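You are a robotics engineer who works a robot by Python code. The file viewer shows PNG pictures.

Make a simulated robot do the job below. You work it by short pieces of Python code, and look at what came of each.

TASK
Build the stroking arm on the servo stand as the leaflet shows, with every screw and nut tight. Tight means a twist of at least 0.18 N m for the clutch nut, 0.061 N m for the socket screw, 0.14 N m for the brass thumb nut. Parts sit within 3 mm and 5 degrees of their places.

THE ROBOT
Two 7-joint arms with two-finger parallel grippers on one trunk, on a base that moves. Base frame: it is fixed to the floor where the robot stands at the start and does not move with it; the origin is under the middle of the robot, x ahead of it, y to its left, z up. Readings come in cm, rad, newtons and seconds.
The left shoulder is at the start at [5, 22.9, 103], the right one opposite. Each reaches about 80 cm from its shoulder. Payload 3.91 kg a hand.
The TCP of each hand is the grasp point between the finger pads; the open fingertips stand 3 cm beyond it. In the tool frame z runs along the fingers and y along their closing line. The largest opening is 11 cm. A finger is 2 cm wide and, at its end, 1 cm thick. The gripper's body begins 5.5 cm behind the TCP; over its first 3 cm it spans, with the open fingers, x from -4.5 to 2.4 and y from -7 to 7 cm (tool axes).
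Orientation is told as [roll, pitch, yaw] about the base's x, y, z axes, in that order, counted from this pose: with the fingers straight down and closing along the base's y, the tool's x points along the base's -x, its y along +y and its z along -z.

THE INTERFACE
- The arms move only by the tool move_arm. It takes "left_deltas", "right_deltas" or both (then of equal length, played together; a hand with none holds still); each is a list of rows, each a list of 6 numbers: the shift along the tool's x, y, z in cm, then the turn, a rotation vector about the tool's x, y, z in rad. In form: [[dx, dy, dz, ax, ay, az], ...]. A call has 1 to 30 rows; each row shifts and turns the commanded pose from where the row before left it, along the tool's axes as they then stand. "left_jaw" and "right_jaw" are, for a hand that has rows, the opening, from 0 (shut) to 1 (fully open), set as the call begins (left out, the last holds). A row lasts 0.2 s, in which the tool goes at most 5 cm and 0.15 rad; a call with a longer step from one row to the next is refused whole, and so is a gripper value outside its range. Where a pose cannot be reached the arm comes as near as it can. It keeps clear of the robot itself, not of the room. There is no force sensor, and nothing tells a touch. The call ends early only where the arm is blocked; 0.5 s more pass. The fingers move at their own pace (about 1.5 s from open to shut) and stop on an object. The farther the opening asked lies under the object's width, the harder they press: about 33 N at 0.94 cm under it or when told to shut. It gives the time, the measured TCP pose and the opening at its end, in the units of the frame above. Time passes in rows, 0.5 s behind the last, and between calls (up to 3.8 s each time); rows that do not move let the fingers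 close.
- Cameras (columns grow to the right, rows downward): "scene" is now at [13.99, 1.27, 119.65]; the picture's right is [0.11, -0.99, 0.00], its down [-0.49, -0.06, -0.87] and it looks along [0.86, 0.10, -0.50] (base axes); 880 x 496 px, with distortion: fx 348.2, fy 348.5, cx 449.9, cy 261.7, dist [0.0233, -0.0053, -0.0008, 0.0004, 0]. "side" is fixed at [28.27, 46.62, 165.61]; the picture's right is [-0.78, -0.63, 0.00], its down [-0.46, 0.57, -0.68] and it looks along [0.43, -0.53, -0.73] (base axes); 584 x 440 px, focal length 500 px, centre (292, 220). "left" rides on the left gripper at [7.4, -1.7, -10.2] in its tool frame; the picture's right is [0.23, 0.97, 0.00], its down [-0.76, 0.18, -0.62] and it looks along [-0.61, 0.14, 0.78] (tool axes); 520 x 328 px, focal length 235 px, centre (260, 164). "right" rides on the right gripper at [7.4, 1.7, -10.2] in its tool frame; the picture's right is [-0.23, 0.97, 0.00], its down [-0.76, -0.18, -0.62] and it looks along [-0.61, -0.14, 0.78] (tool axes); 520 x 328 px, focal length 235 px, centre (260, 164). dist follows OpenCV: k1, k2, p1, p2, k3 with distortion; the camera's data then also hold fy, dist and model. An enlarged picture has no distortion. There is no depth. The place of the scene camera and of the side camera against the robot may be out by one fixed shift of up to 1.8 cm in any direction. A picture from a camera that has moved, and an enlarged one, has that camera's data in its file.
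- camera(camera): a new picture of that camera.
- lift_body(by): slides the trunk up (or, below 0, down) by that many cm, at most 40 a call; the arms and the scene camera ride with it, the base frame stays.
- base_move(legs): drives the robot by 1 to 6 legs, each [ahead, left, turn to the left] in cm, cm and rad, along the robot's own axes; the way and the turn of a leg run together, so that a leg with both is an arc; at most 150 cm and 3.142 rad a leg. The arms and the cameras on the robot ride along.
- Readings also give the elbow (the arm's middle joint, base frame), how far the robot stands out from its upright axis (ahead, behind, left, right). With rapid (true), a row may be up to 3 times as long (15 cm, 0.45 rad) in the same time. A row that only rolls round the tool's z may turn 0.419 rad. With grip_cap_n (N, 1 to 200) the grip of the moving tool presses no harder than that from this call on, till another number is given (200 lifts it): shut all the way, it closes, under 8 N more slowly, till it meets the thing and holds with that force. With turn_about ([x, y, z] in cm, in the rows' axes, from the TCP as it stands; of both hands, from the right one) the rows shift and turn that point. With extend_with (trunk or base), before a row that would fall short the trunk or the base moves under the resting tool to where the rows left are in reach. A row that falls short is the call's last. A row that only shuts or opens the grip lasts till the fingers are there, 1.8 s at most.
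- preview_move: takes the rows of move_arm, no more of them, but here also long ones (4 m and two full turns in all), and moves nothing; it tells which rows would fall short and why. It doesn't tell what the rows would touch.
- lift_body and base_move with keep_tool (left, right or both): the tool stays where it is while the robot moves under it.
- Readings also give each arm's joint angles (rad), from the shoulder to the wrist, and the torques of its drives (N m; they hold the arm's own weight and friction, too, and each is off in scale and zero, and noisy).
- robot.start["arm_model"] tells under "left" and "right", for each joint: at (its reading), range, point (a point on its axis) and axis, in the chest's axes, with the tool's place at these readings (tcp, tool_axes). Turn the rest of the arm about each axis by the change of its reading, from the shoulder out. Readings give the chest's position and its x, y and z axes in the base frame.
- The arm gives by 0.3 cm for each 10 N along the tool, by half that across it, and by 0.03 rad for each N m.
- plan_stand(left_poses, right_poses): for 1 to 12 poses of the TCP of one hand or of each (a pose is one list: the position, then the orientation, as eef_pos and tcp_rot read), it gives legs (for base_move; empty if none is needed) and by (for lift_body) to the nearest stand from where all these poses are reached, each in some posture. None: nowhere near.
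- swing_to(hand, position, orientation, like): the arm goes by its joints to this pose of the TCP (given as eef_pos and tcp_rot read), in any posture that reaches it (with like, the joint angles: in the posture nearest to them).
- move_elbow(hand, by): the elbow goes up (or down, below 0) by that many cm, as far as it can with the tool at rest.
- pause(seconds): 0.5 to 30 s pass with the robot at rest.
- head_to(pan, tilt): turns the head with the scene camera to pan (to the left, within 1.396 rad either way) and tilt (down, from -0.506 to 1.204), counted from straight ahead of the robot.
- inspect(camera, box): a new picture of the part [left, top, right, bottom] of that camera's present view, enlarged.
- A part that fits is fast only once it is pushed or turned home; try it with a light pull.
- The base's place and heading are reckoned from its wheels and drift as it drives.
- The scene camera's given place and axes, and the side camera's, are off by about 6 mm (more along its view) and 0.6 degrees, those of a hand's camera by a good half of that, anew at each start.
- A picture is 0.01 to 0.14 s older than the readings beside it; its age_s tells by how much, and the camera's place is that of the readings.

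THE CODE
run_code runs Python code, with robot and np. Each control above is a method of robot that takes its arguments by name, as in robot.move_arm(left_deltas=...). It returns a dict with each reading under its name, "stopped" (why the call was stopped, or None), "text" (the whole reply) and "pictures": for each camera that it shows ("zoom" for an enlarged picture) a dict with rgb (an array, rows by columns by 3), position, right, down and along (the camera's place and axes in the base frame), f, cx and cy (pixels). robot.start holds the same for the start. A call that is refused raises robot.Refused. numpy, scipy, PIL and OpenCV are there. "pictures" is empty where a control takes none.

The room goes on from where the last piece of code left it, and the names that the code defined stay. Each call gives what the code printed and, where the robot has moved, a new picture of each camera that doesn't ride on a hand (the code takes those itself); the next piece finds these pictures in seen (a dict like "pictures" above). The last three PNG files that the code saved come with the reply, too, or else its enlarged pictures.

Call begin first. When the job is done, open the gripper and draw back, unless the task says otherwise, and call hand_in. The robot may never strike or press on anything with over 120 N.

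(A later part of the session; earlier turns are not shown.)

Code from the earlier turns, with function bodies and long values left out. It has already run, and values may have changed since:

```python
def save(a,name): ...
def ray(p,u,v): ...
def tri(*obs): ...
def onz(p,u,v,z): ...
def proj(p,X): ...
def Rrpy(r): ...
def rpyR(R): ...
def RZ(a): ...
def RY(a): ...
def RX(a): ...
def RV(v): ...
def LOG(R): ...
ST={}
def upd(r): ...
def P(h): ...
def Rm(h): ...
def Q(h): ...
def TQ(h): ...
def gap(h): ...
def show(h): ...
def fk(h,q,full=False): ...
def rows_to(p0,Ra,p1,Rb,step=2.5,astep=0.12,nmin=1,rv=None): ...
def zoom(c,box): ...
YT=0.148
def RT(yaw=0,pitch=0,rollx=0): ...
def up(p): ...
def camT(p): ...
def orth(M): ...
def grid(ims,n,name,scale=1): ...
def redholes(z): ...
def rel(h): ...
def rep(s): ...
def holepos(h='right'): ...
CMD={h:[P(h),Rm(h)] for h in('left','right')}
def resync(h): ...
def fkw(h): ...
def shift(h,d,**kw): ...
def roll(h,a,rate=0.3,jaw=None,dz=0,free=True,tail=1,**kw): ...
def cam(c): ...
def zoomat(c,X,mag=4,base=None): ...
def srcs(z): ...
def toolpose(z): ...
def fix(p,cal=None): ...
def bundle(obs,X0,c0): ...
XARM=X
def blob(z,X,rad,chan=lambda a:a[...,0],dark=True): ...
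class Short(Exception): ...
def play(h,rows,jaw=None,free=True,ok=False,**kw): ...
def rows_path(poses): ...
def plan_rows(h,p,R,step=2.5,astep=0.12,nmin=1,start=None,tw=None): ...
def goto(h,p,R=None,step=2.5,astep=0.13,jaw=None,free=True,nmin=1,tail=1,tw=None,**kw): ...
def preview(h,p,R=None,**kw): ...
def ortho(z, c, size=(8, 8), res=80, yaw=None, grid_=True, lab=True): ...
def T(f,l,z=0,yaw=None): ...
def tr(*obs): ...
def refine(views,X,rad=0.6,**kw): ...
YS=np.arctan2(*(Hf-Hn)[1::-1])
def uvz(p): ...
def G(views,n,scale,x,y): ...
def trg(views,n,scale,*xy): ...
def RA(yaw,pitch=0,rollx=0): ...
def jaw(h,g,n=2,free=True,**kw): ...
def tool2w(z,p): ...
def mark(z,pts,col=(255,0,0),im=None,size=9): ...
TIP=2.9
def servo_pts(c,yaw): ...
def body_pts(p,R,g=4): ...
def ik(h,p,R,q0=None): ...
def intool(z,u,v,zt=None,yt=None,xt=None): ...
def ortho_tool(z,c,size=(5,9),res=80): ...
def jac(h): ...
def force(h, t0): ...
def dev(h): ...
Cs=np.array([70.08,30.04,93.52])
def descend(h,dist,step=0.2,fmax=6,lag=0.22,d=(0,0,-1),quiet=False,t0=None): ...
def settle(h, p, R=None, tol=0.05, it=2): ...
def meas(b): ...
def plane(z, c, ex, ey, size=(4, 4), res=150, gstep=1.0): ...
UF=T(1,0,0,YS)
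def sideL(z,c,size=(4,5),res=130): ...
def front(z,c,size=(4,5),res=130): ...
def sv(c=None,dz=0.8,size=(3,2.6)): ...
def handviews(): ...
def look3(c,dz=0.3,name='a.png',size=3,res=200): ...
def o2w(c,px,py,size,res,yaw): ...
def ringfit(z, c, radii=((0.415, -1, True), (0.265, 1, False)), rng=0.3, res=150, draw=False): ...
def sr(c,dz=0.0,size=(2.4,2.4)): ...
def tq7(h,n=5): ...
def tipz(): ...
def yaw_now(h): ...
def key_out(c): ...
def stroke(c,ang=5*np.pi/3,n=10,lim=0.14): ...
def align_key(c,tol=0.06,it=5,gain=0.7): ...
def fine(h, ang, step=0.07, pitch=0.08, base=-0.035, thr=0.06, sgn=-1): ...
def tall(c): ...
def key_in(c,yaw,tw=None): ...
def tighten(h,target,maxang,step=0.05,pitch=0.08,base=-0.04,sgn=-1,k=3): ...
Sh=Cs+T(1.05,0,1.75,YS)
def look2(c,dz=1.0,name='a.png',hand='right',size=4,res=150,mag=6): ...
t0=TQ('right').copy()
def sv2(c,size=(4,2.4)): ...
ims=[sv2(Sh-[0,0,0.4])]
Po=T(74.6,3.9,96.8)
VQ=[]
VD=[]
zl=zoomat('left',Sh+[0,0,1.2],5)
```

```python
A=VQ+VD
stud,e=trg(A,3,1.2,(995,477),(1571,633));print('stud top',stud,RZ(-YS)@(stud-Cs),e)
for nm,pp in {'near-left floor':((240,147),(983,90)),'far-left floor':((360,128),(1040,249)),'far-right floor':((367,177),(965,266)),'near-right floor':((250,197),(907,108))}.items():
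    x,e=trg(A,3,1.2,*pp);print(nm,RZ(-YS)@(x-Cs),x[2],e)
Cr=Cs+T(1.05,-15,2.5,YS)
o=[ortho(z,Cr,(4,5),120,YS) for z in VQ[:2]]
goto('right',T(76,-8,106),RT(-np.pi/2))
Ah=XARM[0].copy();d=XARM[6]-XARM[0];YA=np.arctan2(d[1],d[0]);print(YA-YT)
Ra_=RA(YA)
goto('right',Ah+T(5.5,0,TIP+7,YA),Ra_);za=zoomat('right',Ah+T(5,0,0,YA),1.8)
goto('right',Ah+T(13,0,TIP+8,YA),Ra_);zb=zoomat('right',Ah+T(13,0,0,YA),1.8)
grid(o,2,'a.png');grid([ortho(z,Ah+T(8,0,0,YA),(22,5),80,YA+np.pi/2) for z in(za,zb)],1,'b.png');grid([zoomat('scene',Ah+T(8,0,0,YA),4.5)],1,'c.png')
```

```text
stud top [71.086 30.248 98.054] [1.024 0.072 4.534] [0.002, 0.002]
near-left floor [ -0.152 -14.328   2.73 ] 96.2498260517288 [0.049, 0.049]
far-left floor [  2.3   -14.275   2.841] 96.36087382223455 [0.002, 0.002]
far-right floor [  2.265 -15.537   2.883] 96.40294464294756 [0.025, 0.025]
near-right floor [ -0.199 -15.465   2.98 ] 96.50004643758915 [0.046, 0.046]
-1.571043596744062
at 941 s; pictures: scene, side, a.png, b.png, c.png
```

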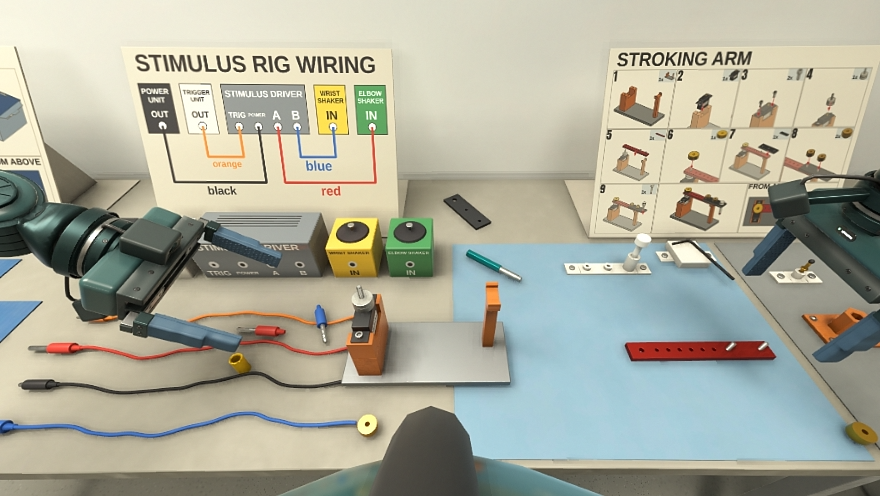

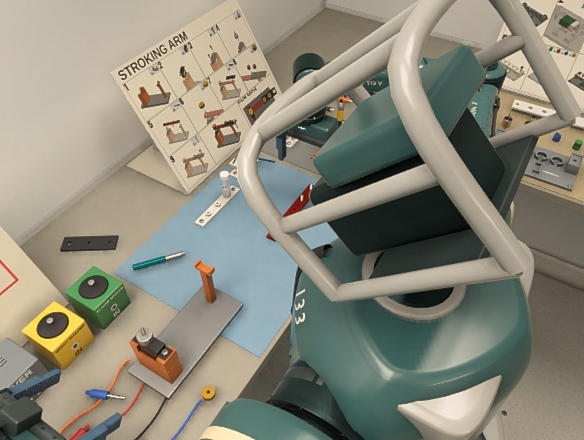

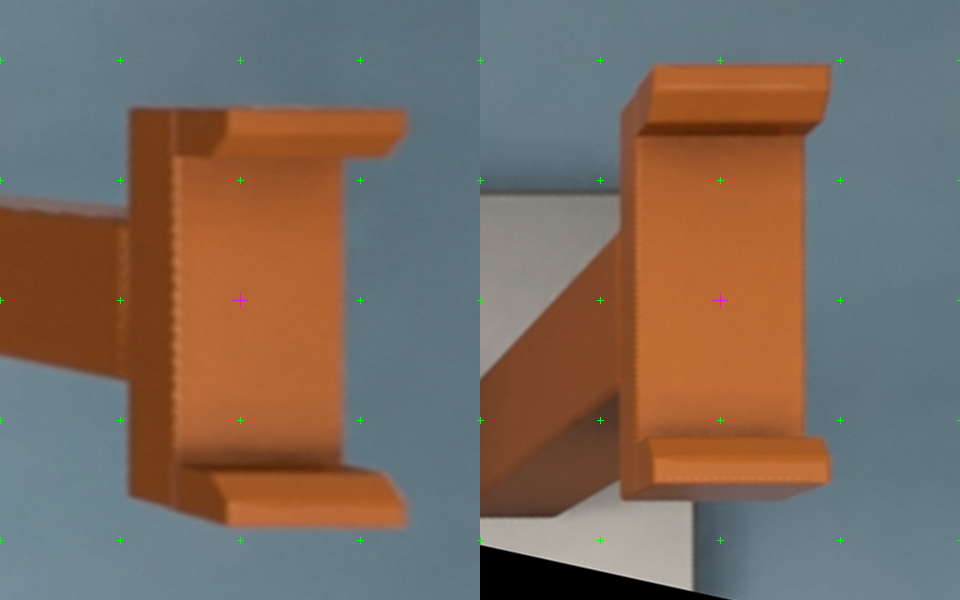

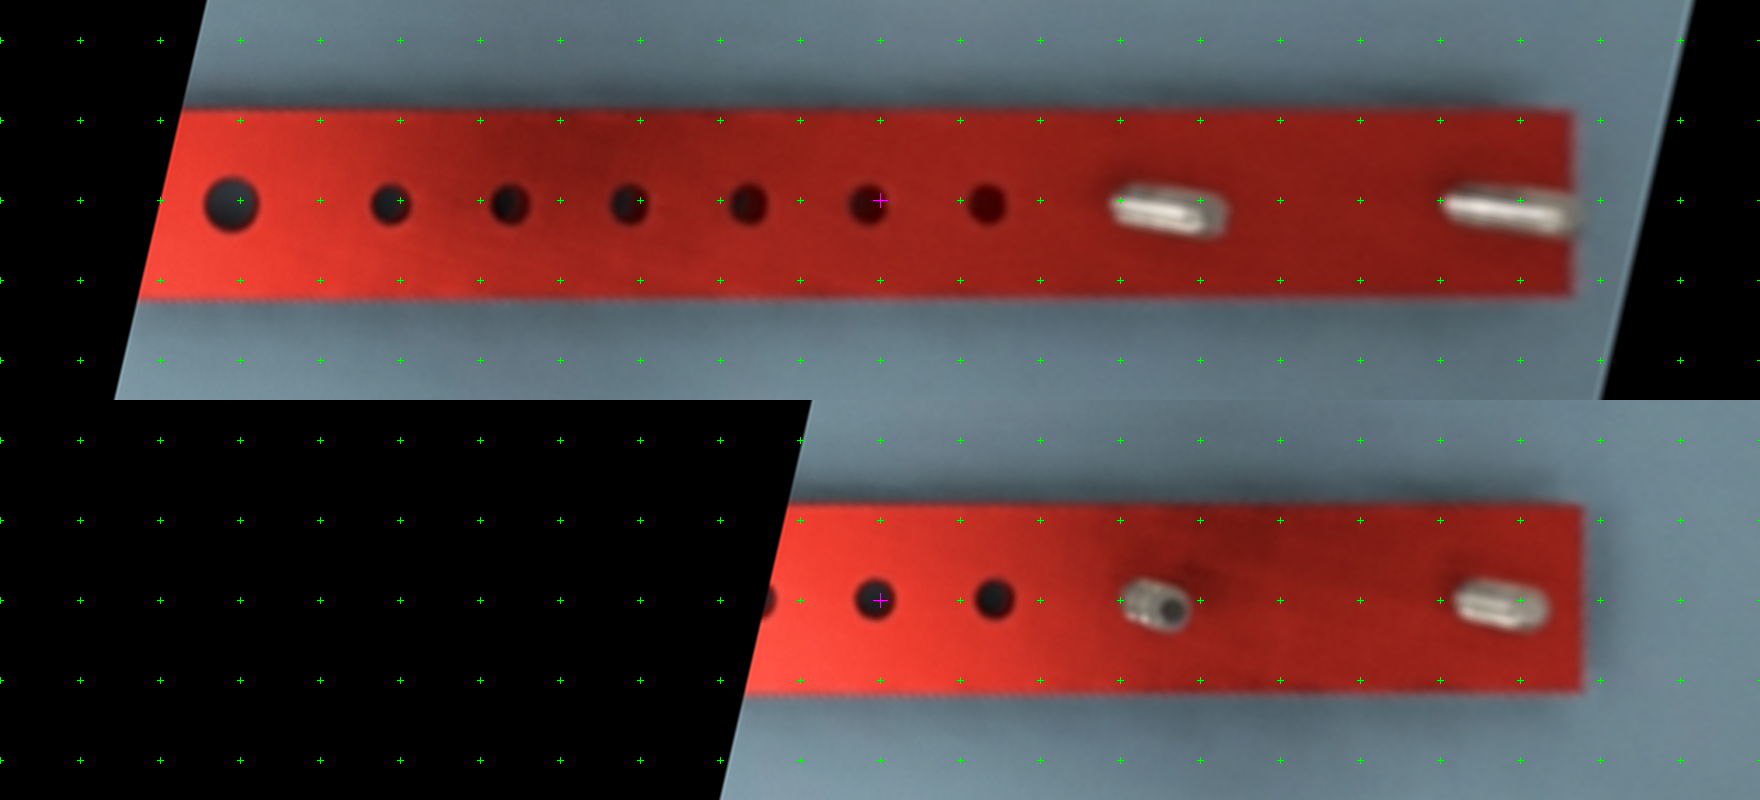

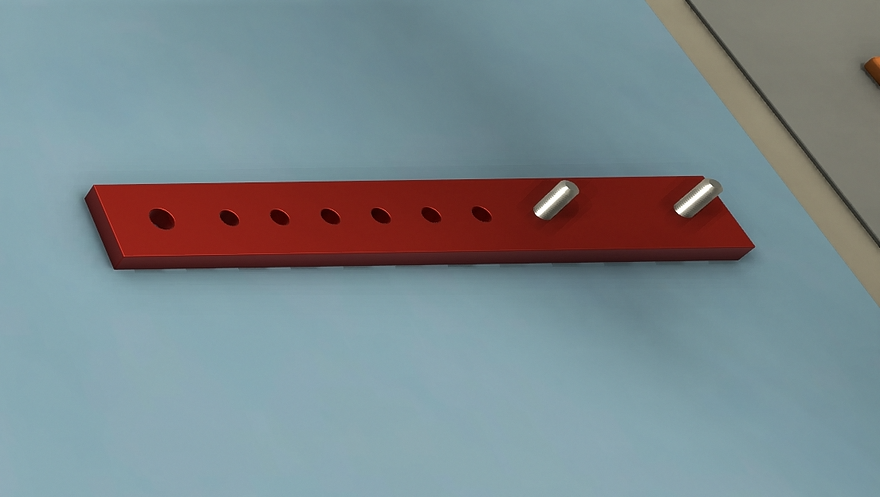

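```python
Ah=Ah+T(-0.08,-0.03,-0.07,YA)
Ag=Ah+T(5.8,0,0,YA)
goto('right',Ag+[0,0,TIP+5],Ra_,jaw=4.2/11)
goto('right',Ag+[0,0,TIP+0.6],Ra_,step=1.2,tail=2)
t0=TQ('right').copy()
print(descend('right',1.15,0.3,fmax=3,lag=0.25,t0=t0))
print(jaw('right',0,free=False))
z=zoomat('right',Ah+T(2,0,0,YA),2);b=blob(z,Ah,0.7);t,R=fix(z)['tool'];zt=(R.T@(Ah-t))[2];print(zt,b)
shift('right',[0,0,1.5],step=0.3);shift('right',[0,0,8])
b=cam('right');zc=zoomat('right',tool2w(b,[3.5,0,2.3]),2,b);print(gap('right'))
grid([ortho_tool(z,[3,0,zt],(5,8),100),ortho_tool(zc,[3,0,zt],(5,8),100)],2,'a.png')
```

```text
0 cmd z 89.22 dev [ 0.03 -0.02  0.  ] F [ 0.4  0.3 -1.5]
1 cmd z 88.93 dev [ 0.04 -0.02 -0.06] F [ 0.5  0.1 -0.2]
2 cmd z 88.65 dev [ 0.02 -0.06 -0.06] F [ 0.6 -0.2 -0.8]
3 cmd z 88.36 dev [ 0.05  0.09 -0.11] F [ 0.2  0.4 -0.5]
True
2.35
2.3626925584530576 (array([244.368,  63.535]), np.float64(0.7435133992847))
2.35
at 949 s; pictures: scene, side, a.png
```

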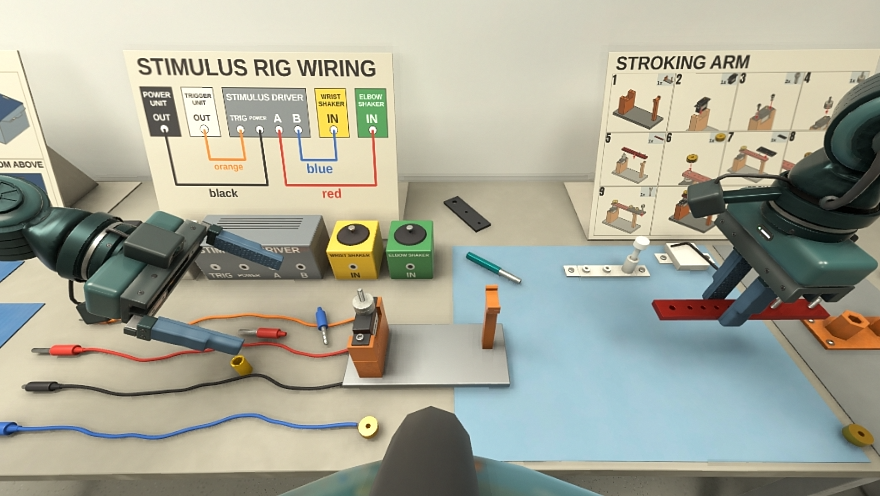

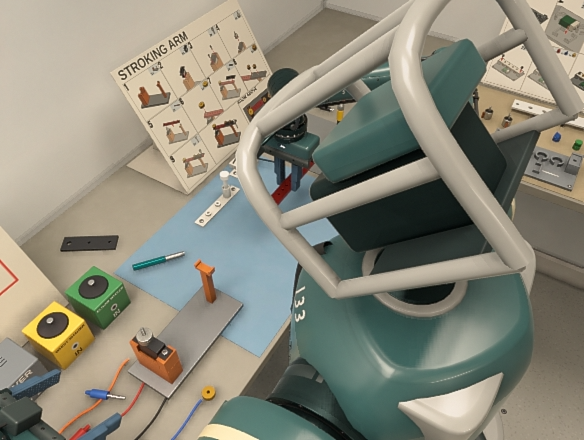

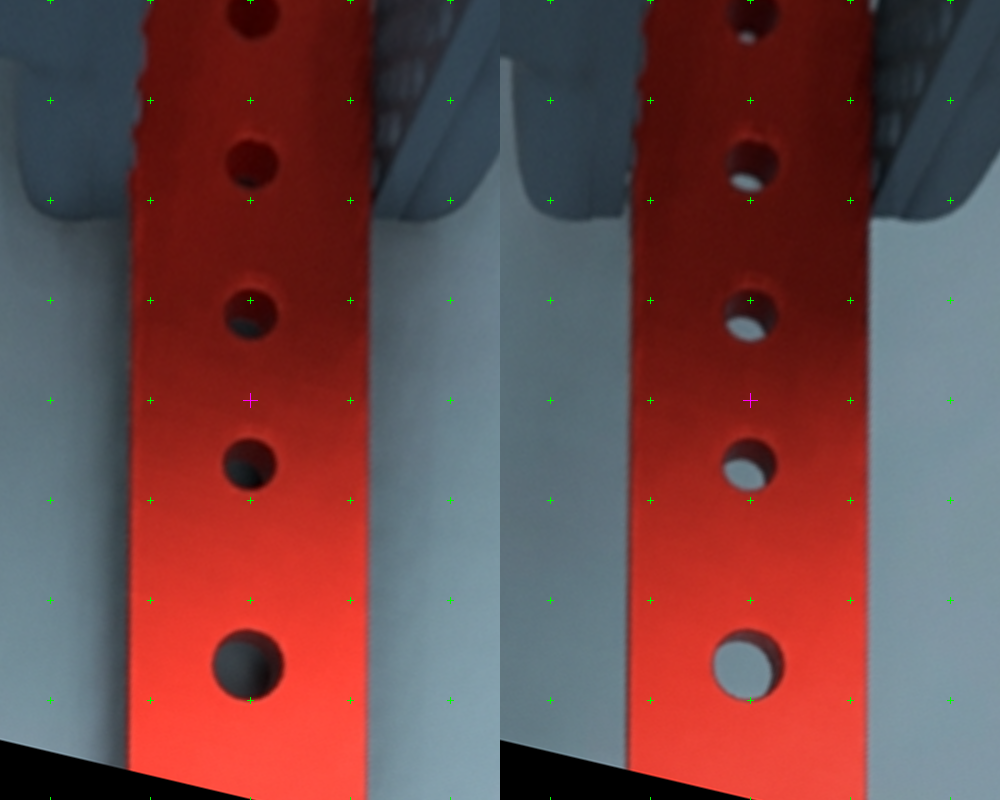

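```python
AT=np.array([5.65,0.02,2.36])
YB=YS-np.pi/2;Rb=RA(YB-0.004)
stud=Cs+T(1.03,0.03,4.53,YS)
shift('right',[0,0,8])
Pa=stud+[0,0,0.3+0.7]-Rb@AT
goto('right',Pa+[0,0,4],Rb);goto('right',Pa,Rb,step=0.8,tail=2)
def look_arm():
    zr=zoomat('right',stud,5);zl=zoomat('left',stud+[0,0,-0.5],6);s=zoomat('scene',stud+T(0,-7.5,-1,YS),3.5)
    h=tool2w(zr,AT);print('hole-stud',RZ(-YS)@(h-stud))
    grid([sideL(zl,stud+[0,0,-0.5],(4,4),150),ortho(zr,np.r_[stud[:2],h[2]],(3,3),200,YS)],2,'a.png');grid([s],1,'b.png');return zr
zr=look_arm()
```

```text
hole-stud [ 0.026 -0.008  0.987]
at 956 s; pictures: scene, side, a.png, b.png
```

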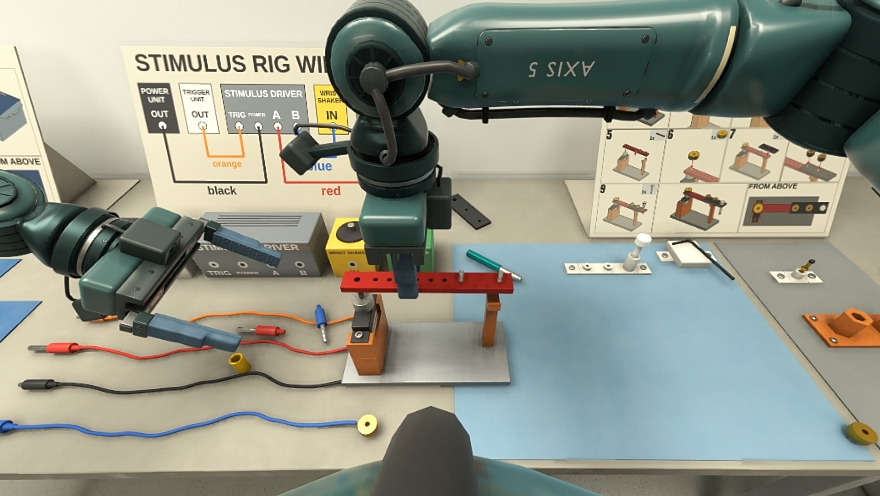

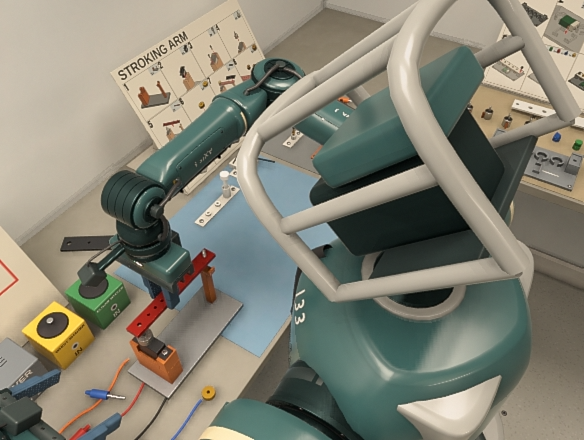

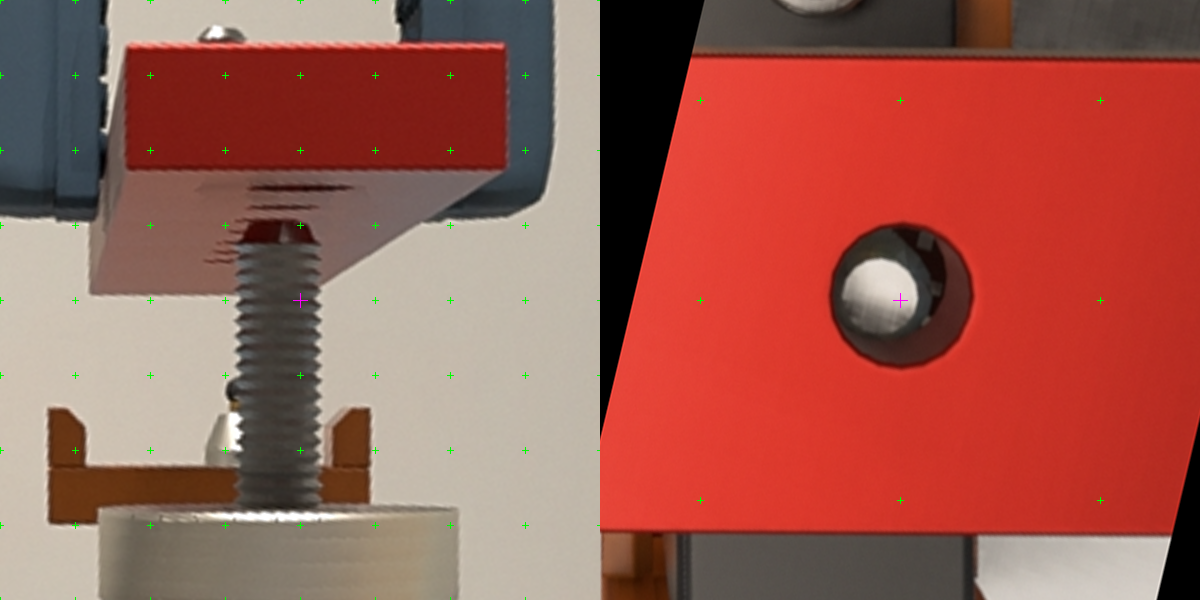

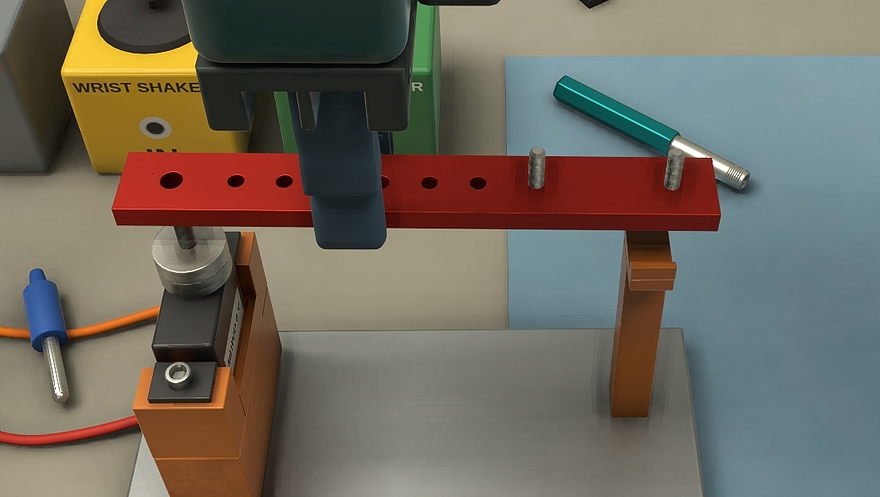

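```python
def reorient(h,Rn,pt,d=(0,0,0),**kw):
    p,R=CMD[h];w=p+R@pt+np.array(d,float);return goto(h,w-Rn@pt,Rn,**kw)
Rn=RZ(0.011)@RV(-0.012*UF)@CMD['right'][1]
print('far end moves',RZ(-YS)@((Rn-CMD['right'][1])@np.array([-17,0,0.])))
reorient('right',Rn,AT,T(-0.14,-0.02,-0.08,YS),free=False,tail=2)
zr=look_arm()
```

```text
far end moves [0.187 0.001 0.204]
hole-stud [-0.028 -0.04   0.857]
at 956 s; pictures: scene, side, a.png, b.png
```

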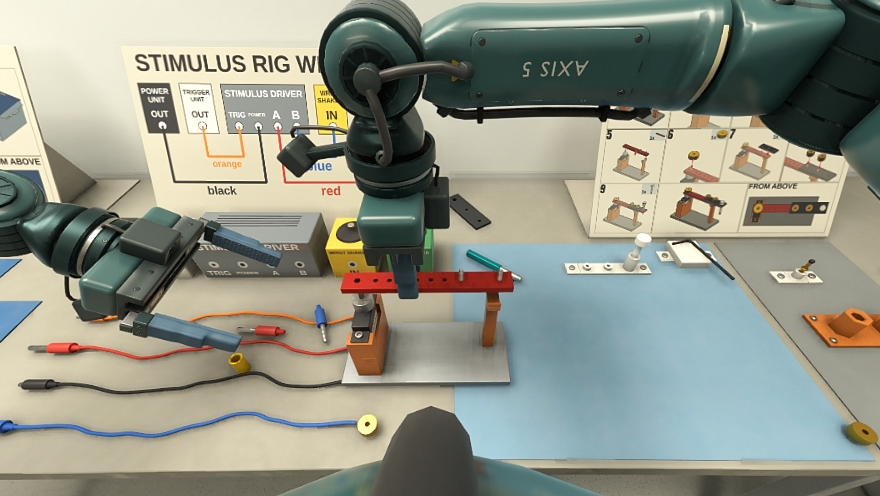

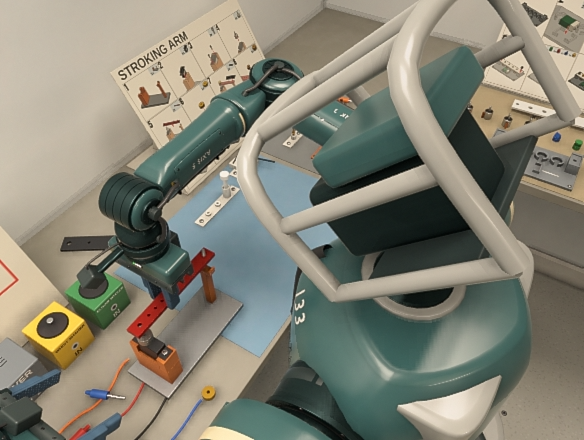

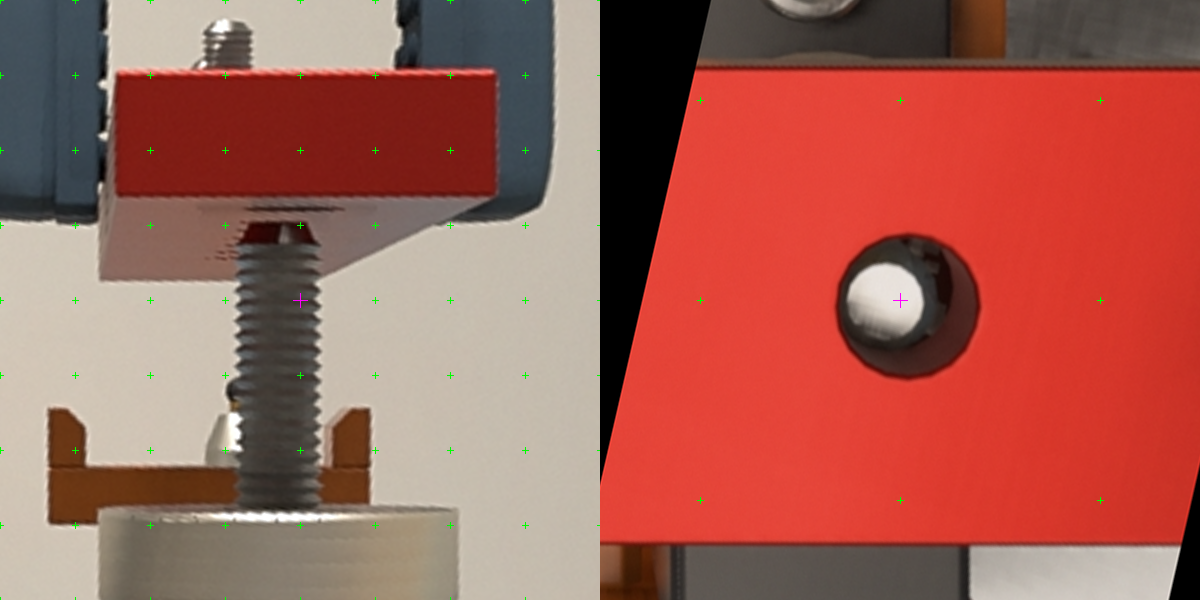

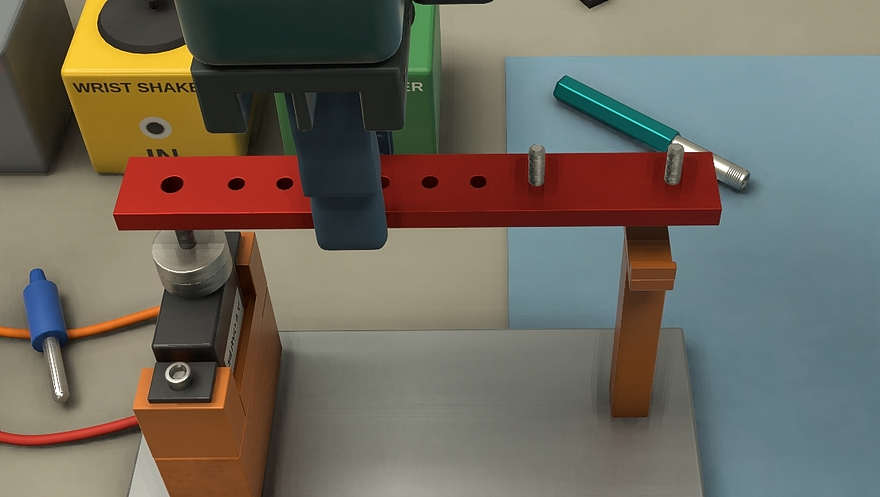

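```python
shift('right',T(-0.08,0,0,YS),free=False,tail=2)
t0=TQ('right').copy()
print(descend('right',1.2,0.15,fmax=4,lag=0.25,t0=t0))
zr=look_arm()
```

```text
0 cmd z 101.25 dev [-0.   -0.04  0.03] F [ 0.3 -0.5  1.5]
1 cmd z 101.10 dev [-0.07 -0.01  0.06] F [1.5 0.3 1.4]
2 cmd z 100.95 dev [-0.01 -0.11  0.09] F [1.1 0.4 0.8]
3 cmd z 100.80 dev [-0.03 -0.05  0.04] F [ 0.3 -0.5  1.1]
4 cmd z 100.65 dev [-0.05 -0.11  0.02] F [ 0.4 -0.7  0.8]
5 cmd z 100.50 dev [-0.08 -0.06  0.02] F [ 0.4 -0.7  0.3]
6 cmd z 100.35 dev [-0.05 -0.17  0.13] F [0.4 0.4 0.8]
7 cmd z 100.20 dev [-0.06 -0.06  0.09] F [0.9 0.5 0.7]
True
hole-stud [-0.181 -0.068 -0.255]
at 961 s; pictures: scene, side, a.png, b.png
```

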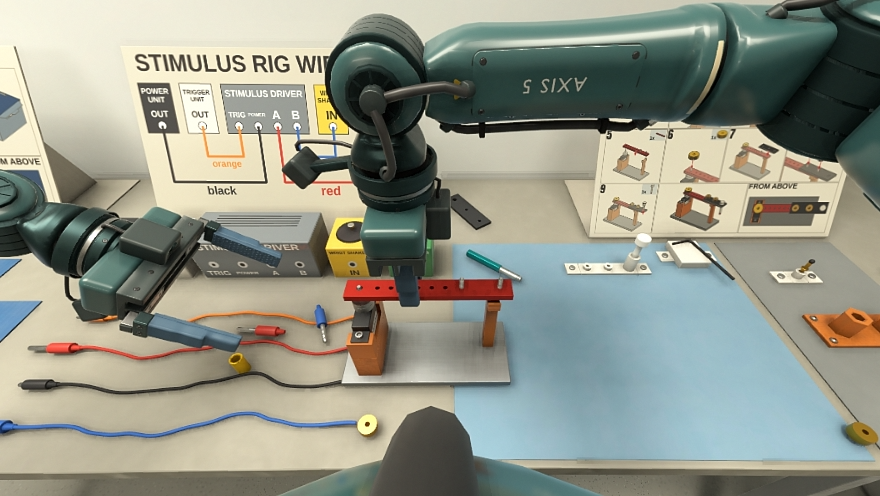

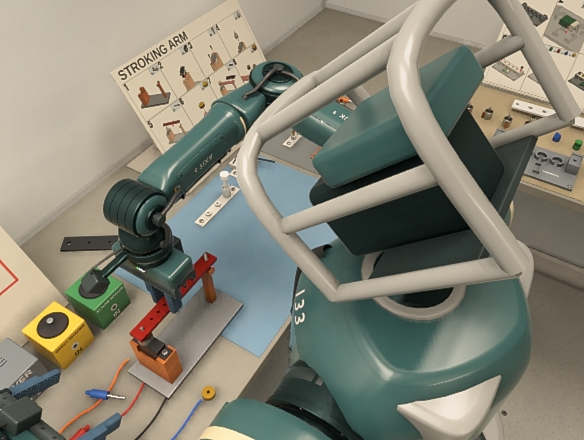

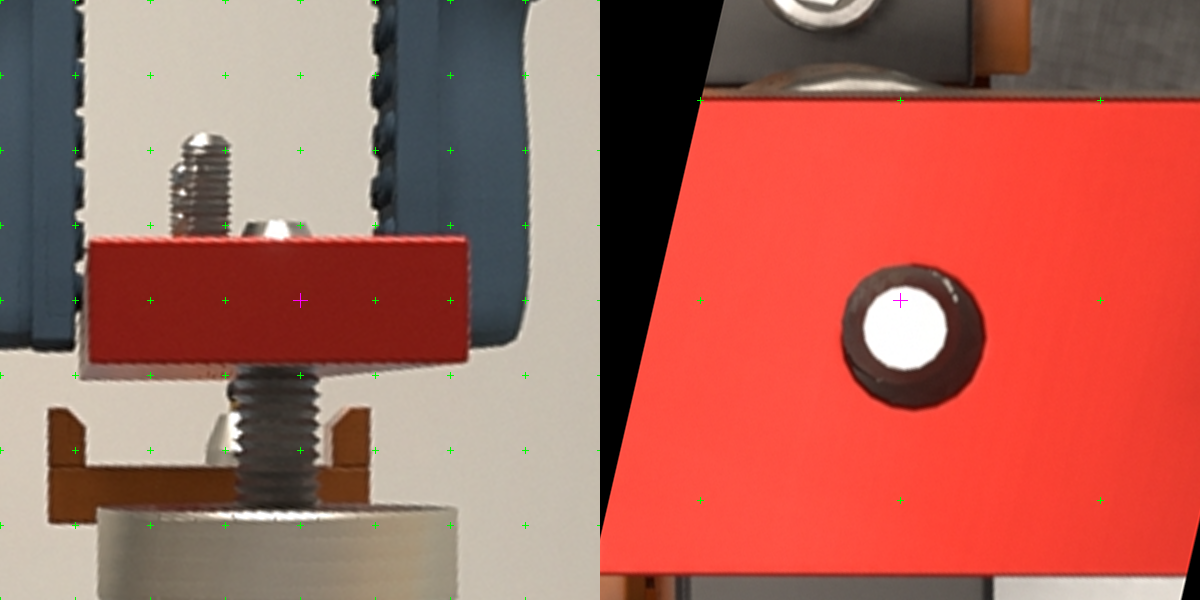

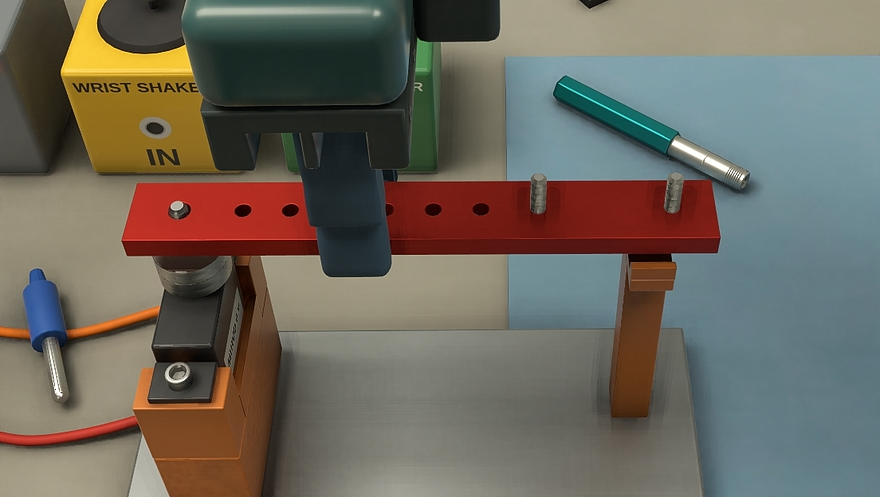

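```python
reorient('right',RZ(0.009)@CMD['right'][1],AT,T(0.02,0.02,0,YS),free=False,tail=2)
print(descend('right',1.35,0.15,fmax=5,lag=0.3,t0=t0))
zr=look_arm()
```

```text
0 cmd z 100.07 dev [0.02 0.02 0.07] F [ 0.5 -0.1  0.7]
1 cmd z 99.93 dev [0.   0.   0.07] F [ 0.3 -0.5  1.2]
2 cmd z 99.80 dev [-0.03  0.02  0.02] F [ 0.4 -0.6  0.7]
3 cmd z 99.66 dev [0.05 0.08 0.02] F [ 0.7 -0.3 -0. ]
4 cmd z 99.53 dev [0.05 0.09 0.14] F [ 0.4 -0.6  0.8]
5 cmd z 99.39 dev [-0.07 -0.04  0.11] F [ 0.4 -0.5  0.8]
6 cmd z 99.26 dev [-0.01 -0.06  0.03] F [ 0.5 -0.5  0.4]
7 cmd z 99.12 dev [-0.02 -0.06  0.17] F [ 0.6 -0.7  3.1]
8 cmd z 98.99 dev [-0.01 -0.03  0.32] F [ 0.7 -4.   8.7]
False
hole-stud [-0.157 -0.065 -1.258]
at 967 s; pictures: scene, side, a.png, b.png
```

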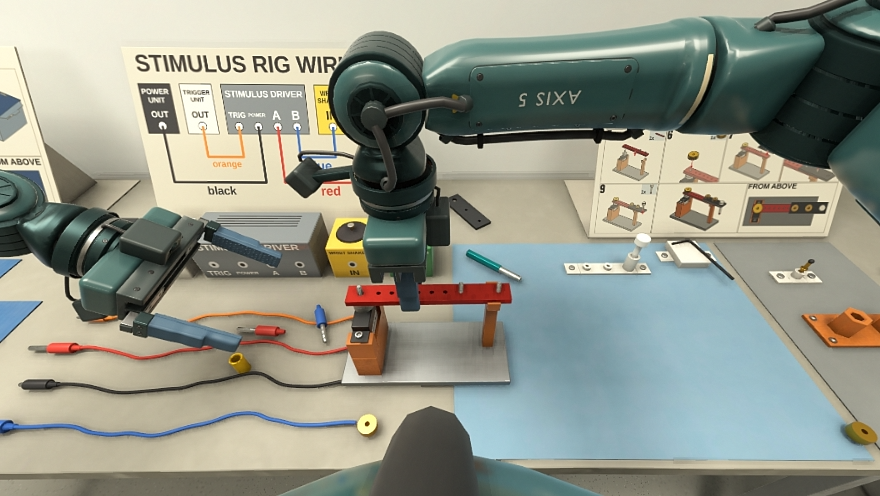

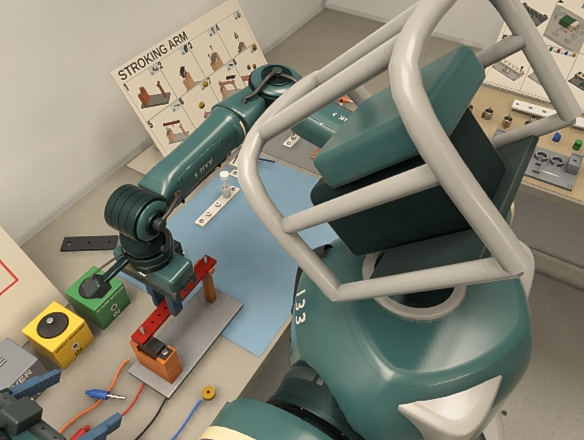

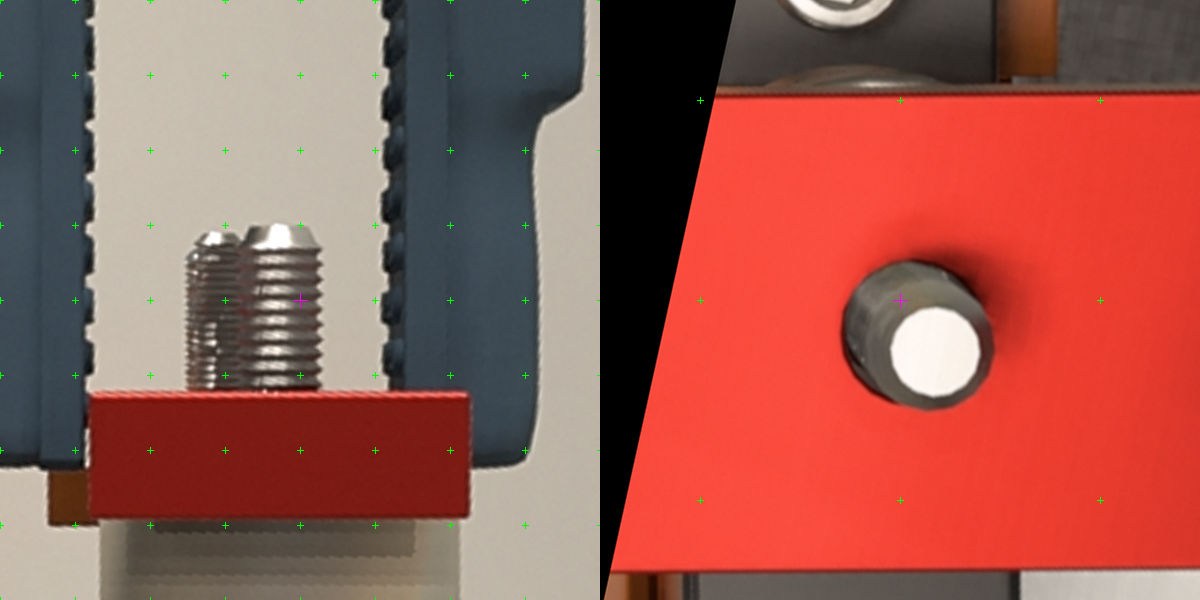

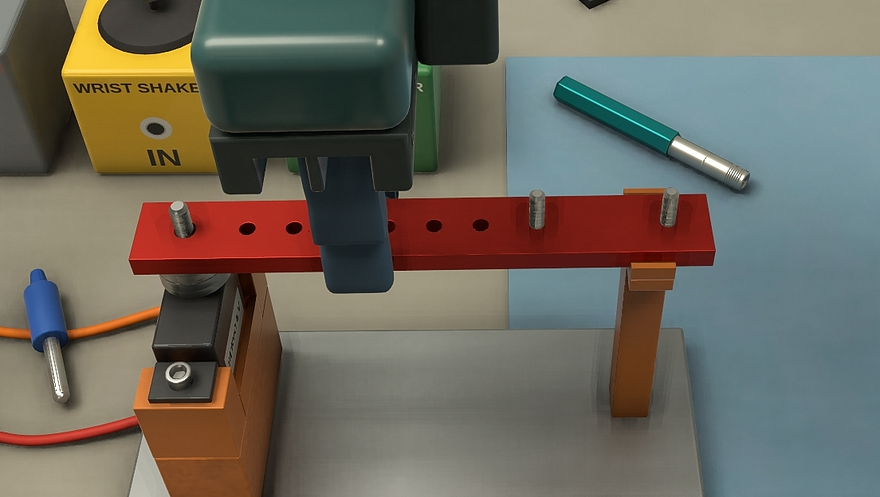

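```python
shift('right',[0,0,0.22],free=False)
jaw('right',4.5,free=False);shift('right',[0,0,3],step=0.8);shift('right',[0,0,3])
s=zoomat('scene',stud+T(0,-7.5,-1,YS),3.5)
Yn=np.array([76.3,-50.6,86.4])
goto('right',T(72,-12,104),RT(-1.0),jaw=6/11);goto('right',T(68,-38,104),RT(-0.7))
print(preview('right',T(66.5,-58,103),RT(-0.7)))
goto('right',T(66.5,-58,103),RT(-0.7));show('right');print(ST['right_elbow'])
b=cam('right');z=zoomat('right',Yn,4,b)
grid([b,z],2,'a.png',1.7);grid([s],1,'b.png')
```

```text
every row is in reach
right p [ 74.33 -47.51 103.16] rpy [ 0.005 -0.002 -0.552] gap 5.98 q [ 1.545  1.67  -1.281  1.243 -1.651  1.819 -2.88 ] tq [ 5.84  1.18  4.35  1.44 -0.06 -0.04  0.09]
[46.81, -37.41, 114.98]
at 978 s; pictures: scene, side, a.png, b.png
```

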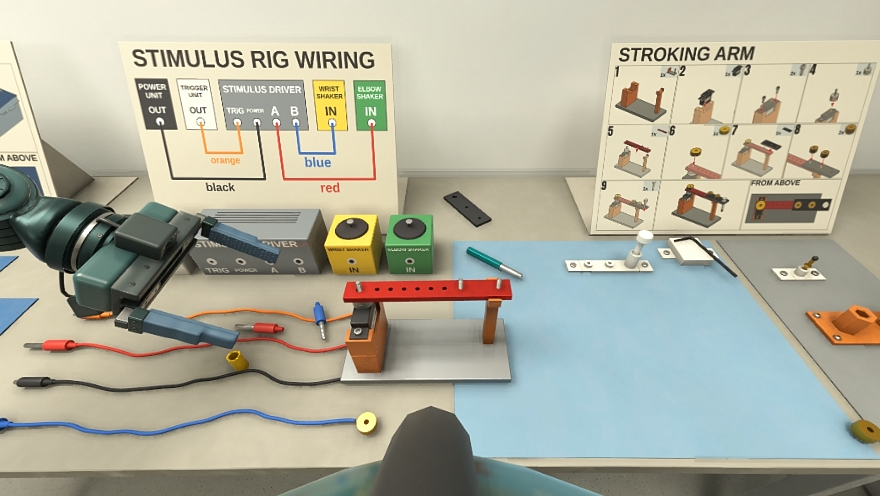

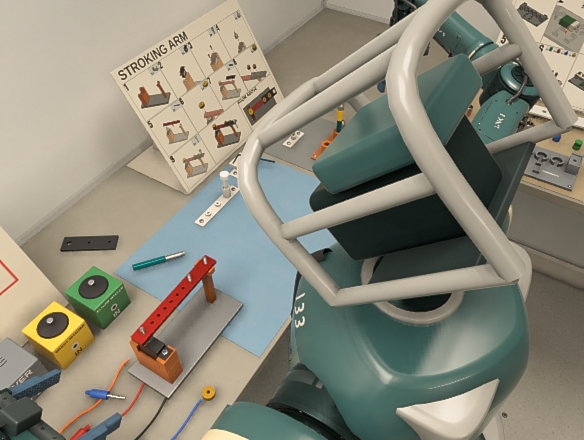

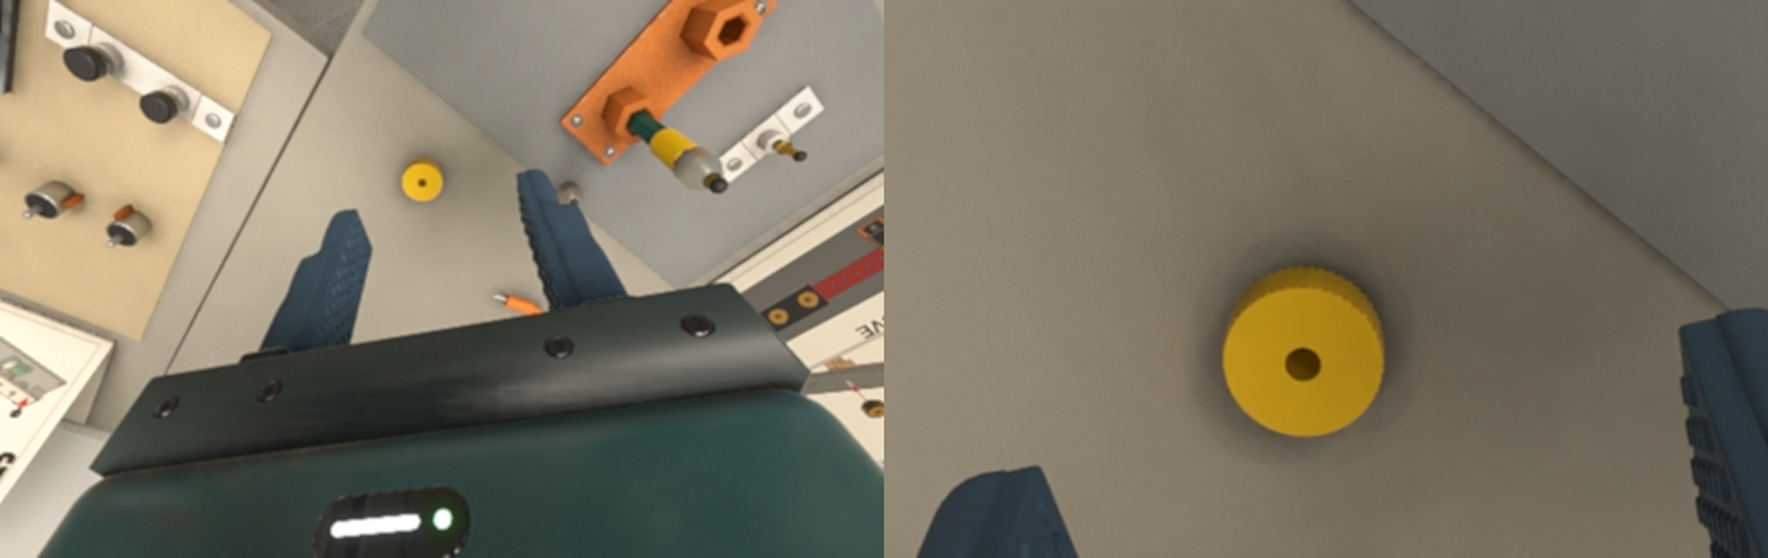

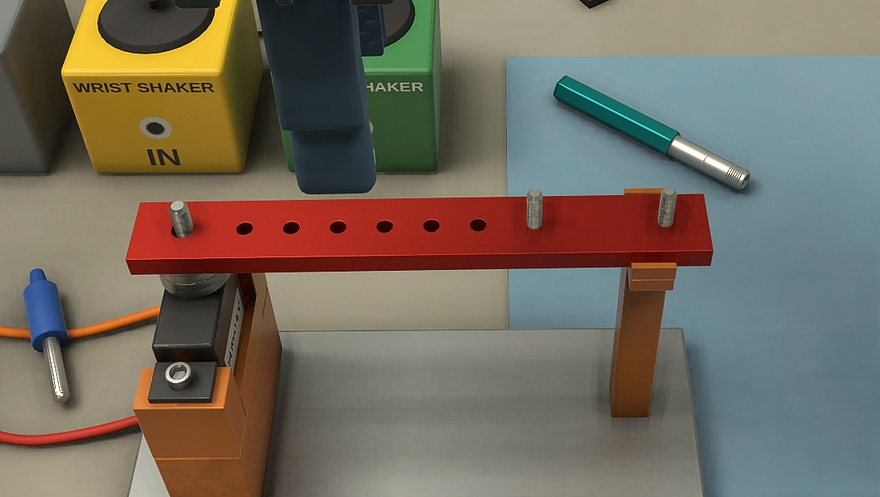

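```python
VY=[z]
for (u,v,h,yaw) in [(67,-60,97,-2.2),(67,-60,95,-0.9)]:
    goto('right',T(u,v,h),RT(yaw));VY.append(zoomat('right',Yn,4))
Yn=onz(fix(VY[0]),(1303-884)/1.7,364/1.7,86.2)
ych=lambda a:a[...,0]+a[...,1]
Yn=refine(VY,Yn,0.8,chan=ych)
Yn=refine(VY,Yn,0.7,chan=ych);print(uvz(Yn))
goto('right',Yn+[0,0,TIP+0.6],step=1,tail=2)
z=zoomat('right',Yn,4);b=blob(z,Yn,0.7,chan=ych);X=onz(fix(z),*b[0],Yn[2]);t,R=fix(z)['tool'];print(R.T@(X-t),b[1])
grid([ortho(v,Yn,(4,4),115) for v in VY+[z]],4,'a.png');show('right')
```

```text
[ 77.18  -52.088  86.449] [0.064, 0.048, 0.057] dia 0.619
[ 77.18  -52.088  86.449] [0.064, 0.048, 0.056] dia 0.611
[ 68.655 -62.9    86.449]
[-0.044  0.062  3.583] 0.5873645731792044
right p [ 77.09 -52.05  90.11] rpy [ 0.001  0.002 -0.752] gap 5.98 q [ 1.203  1.504 -1.405  0.876 -1.457  1.401 -2.882] tq [ 8.53  6.53  3.64 -0.17  0.01 -0.02  0.06]
at 986 s; pictures: scene, side, a.png
```

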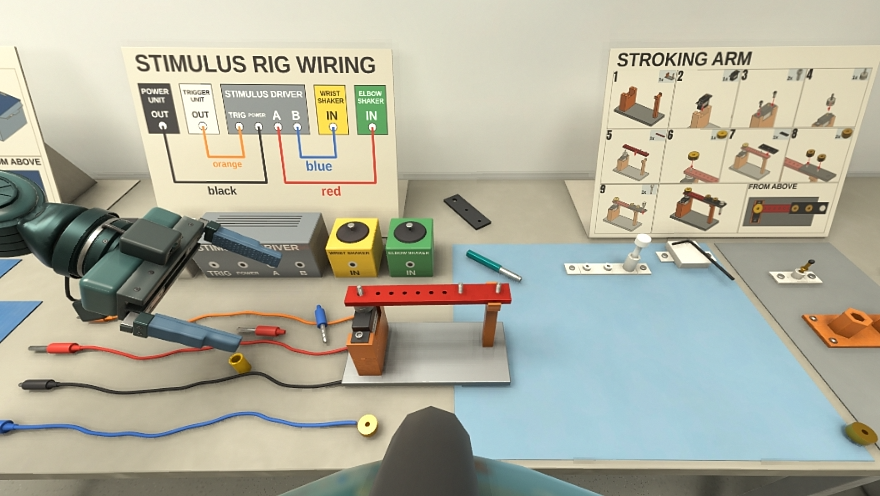

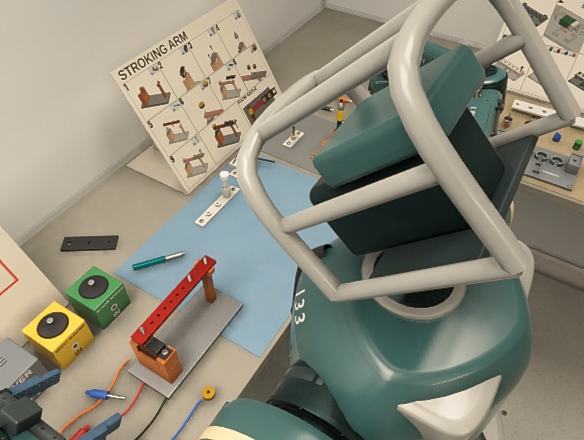

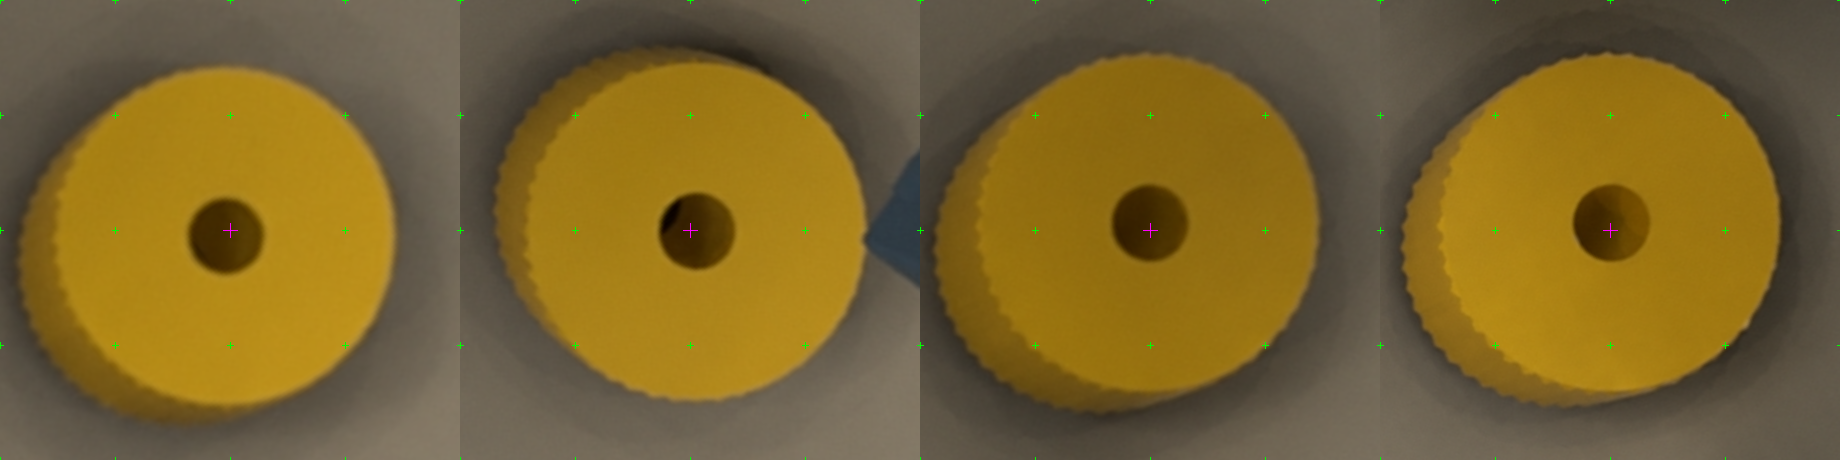

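```python
p,R=CMD['right'];shift('right',R@np.array([-0.04,0.05,0])+[0,0,-1.45],step=0.4,tail=2)
print(jaw('right',0,free=False))
z=zoomat('right',Yn,4);b=blob(z,Yn,0.7,chan=ych);X=onz(fix(z),*b[0],Yn[2]);t,R=fix(z)['tool'];NT=R.T@(X-t);print(NT)
shift('right',[0,0,2],step=0.6);goto('right',T(66.5,-59,104))
goto('right',T(68,-38,104),RT(-0.9));goto('right',T(73,-12,105),RT(-0.5));goto('right',T(75,10,107),RA(YS+0.9));show('right')
stud=Cs+T(0.93,0.0,4.53,YS)
goto('right',stud+[0,0,NT[2]+1.3+3]);goto('right',stud+[0,0,NT[2]+1.3+0.8],step=0.8,tail=2)
zl,zr,s=look2(stud,0.8,size=5,res=120);show('right')
```

```text
2.81
[0.188 0.045 2.169]
right p [ 72.71  20.85 106.88] rpy [ 0.003 -0.003  1.036] gap 2.81 q [ 1.719  0.272 -1.381  1.78  -1.382  1.759 -2.489] tq [18.57  0.45  4.69 -0.59  0.08  0.03  0.11]
tool [0.044 0.031 4.231]
right p [ 71.13  30.21 102.34] rpy [ 0.003 -0.001  1.034] gap 2.81 q [ 1.663 -0.01  -1.468  1.559 -1.48   1.672 -2.45 ] tq [19.44  1.13  4.56  0.2   0.15  0.08  0.1 ]
at 1002 s; pictures: scene, side, a.png
```

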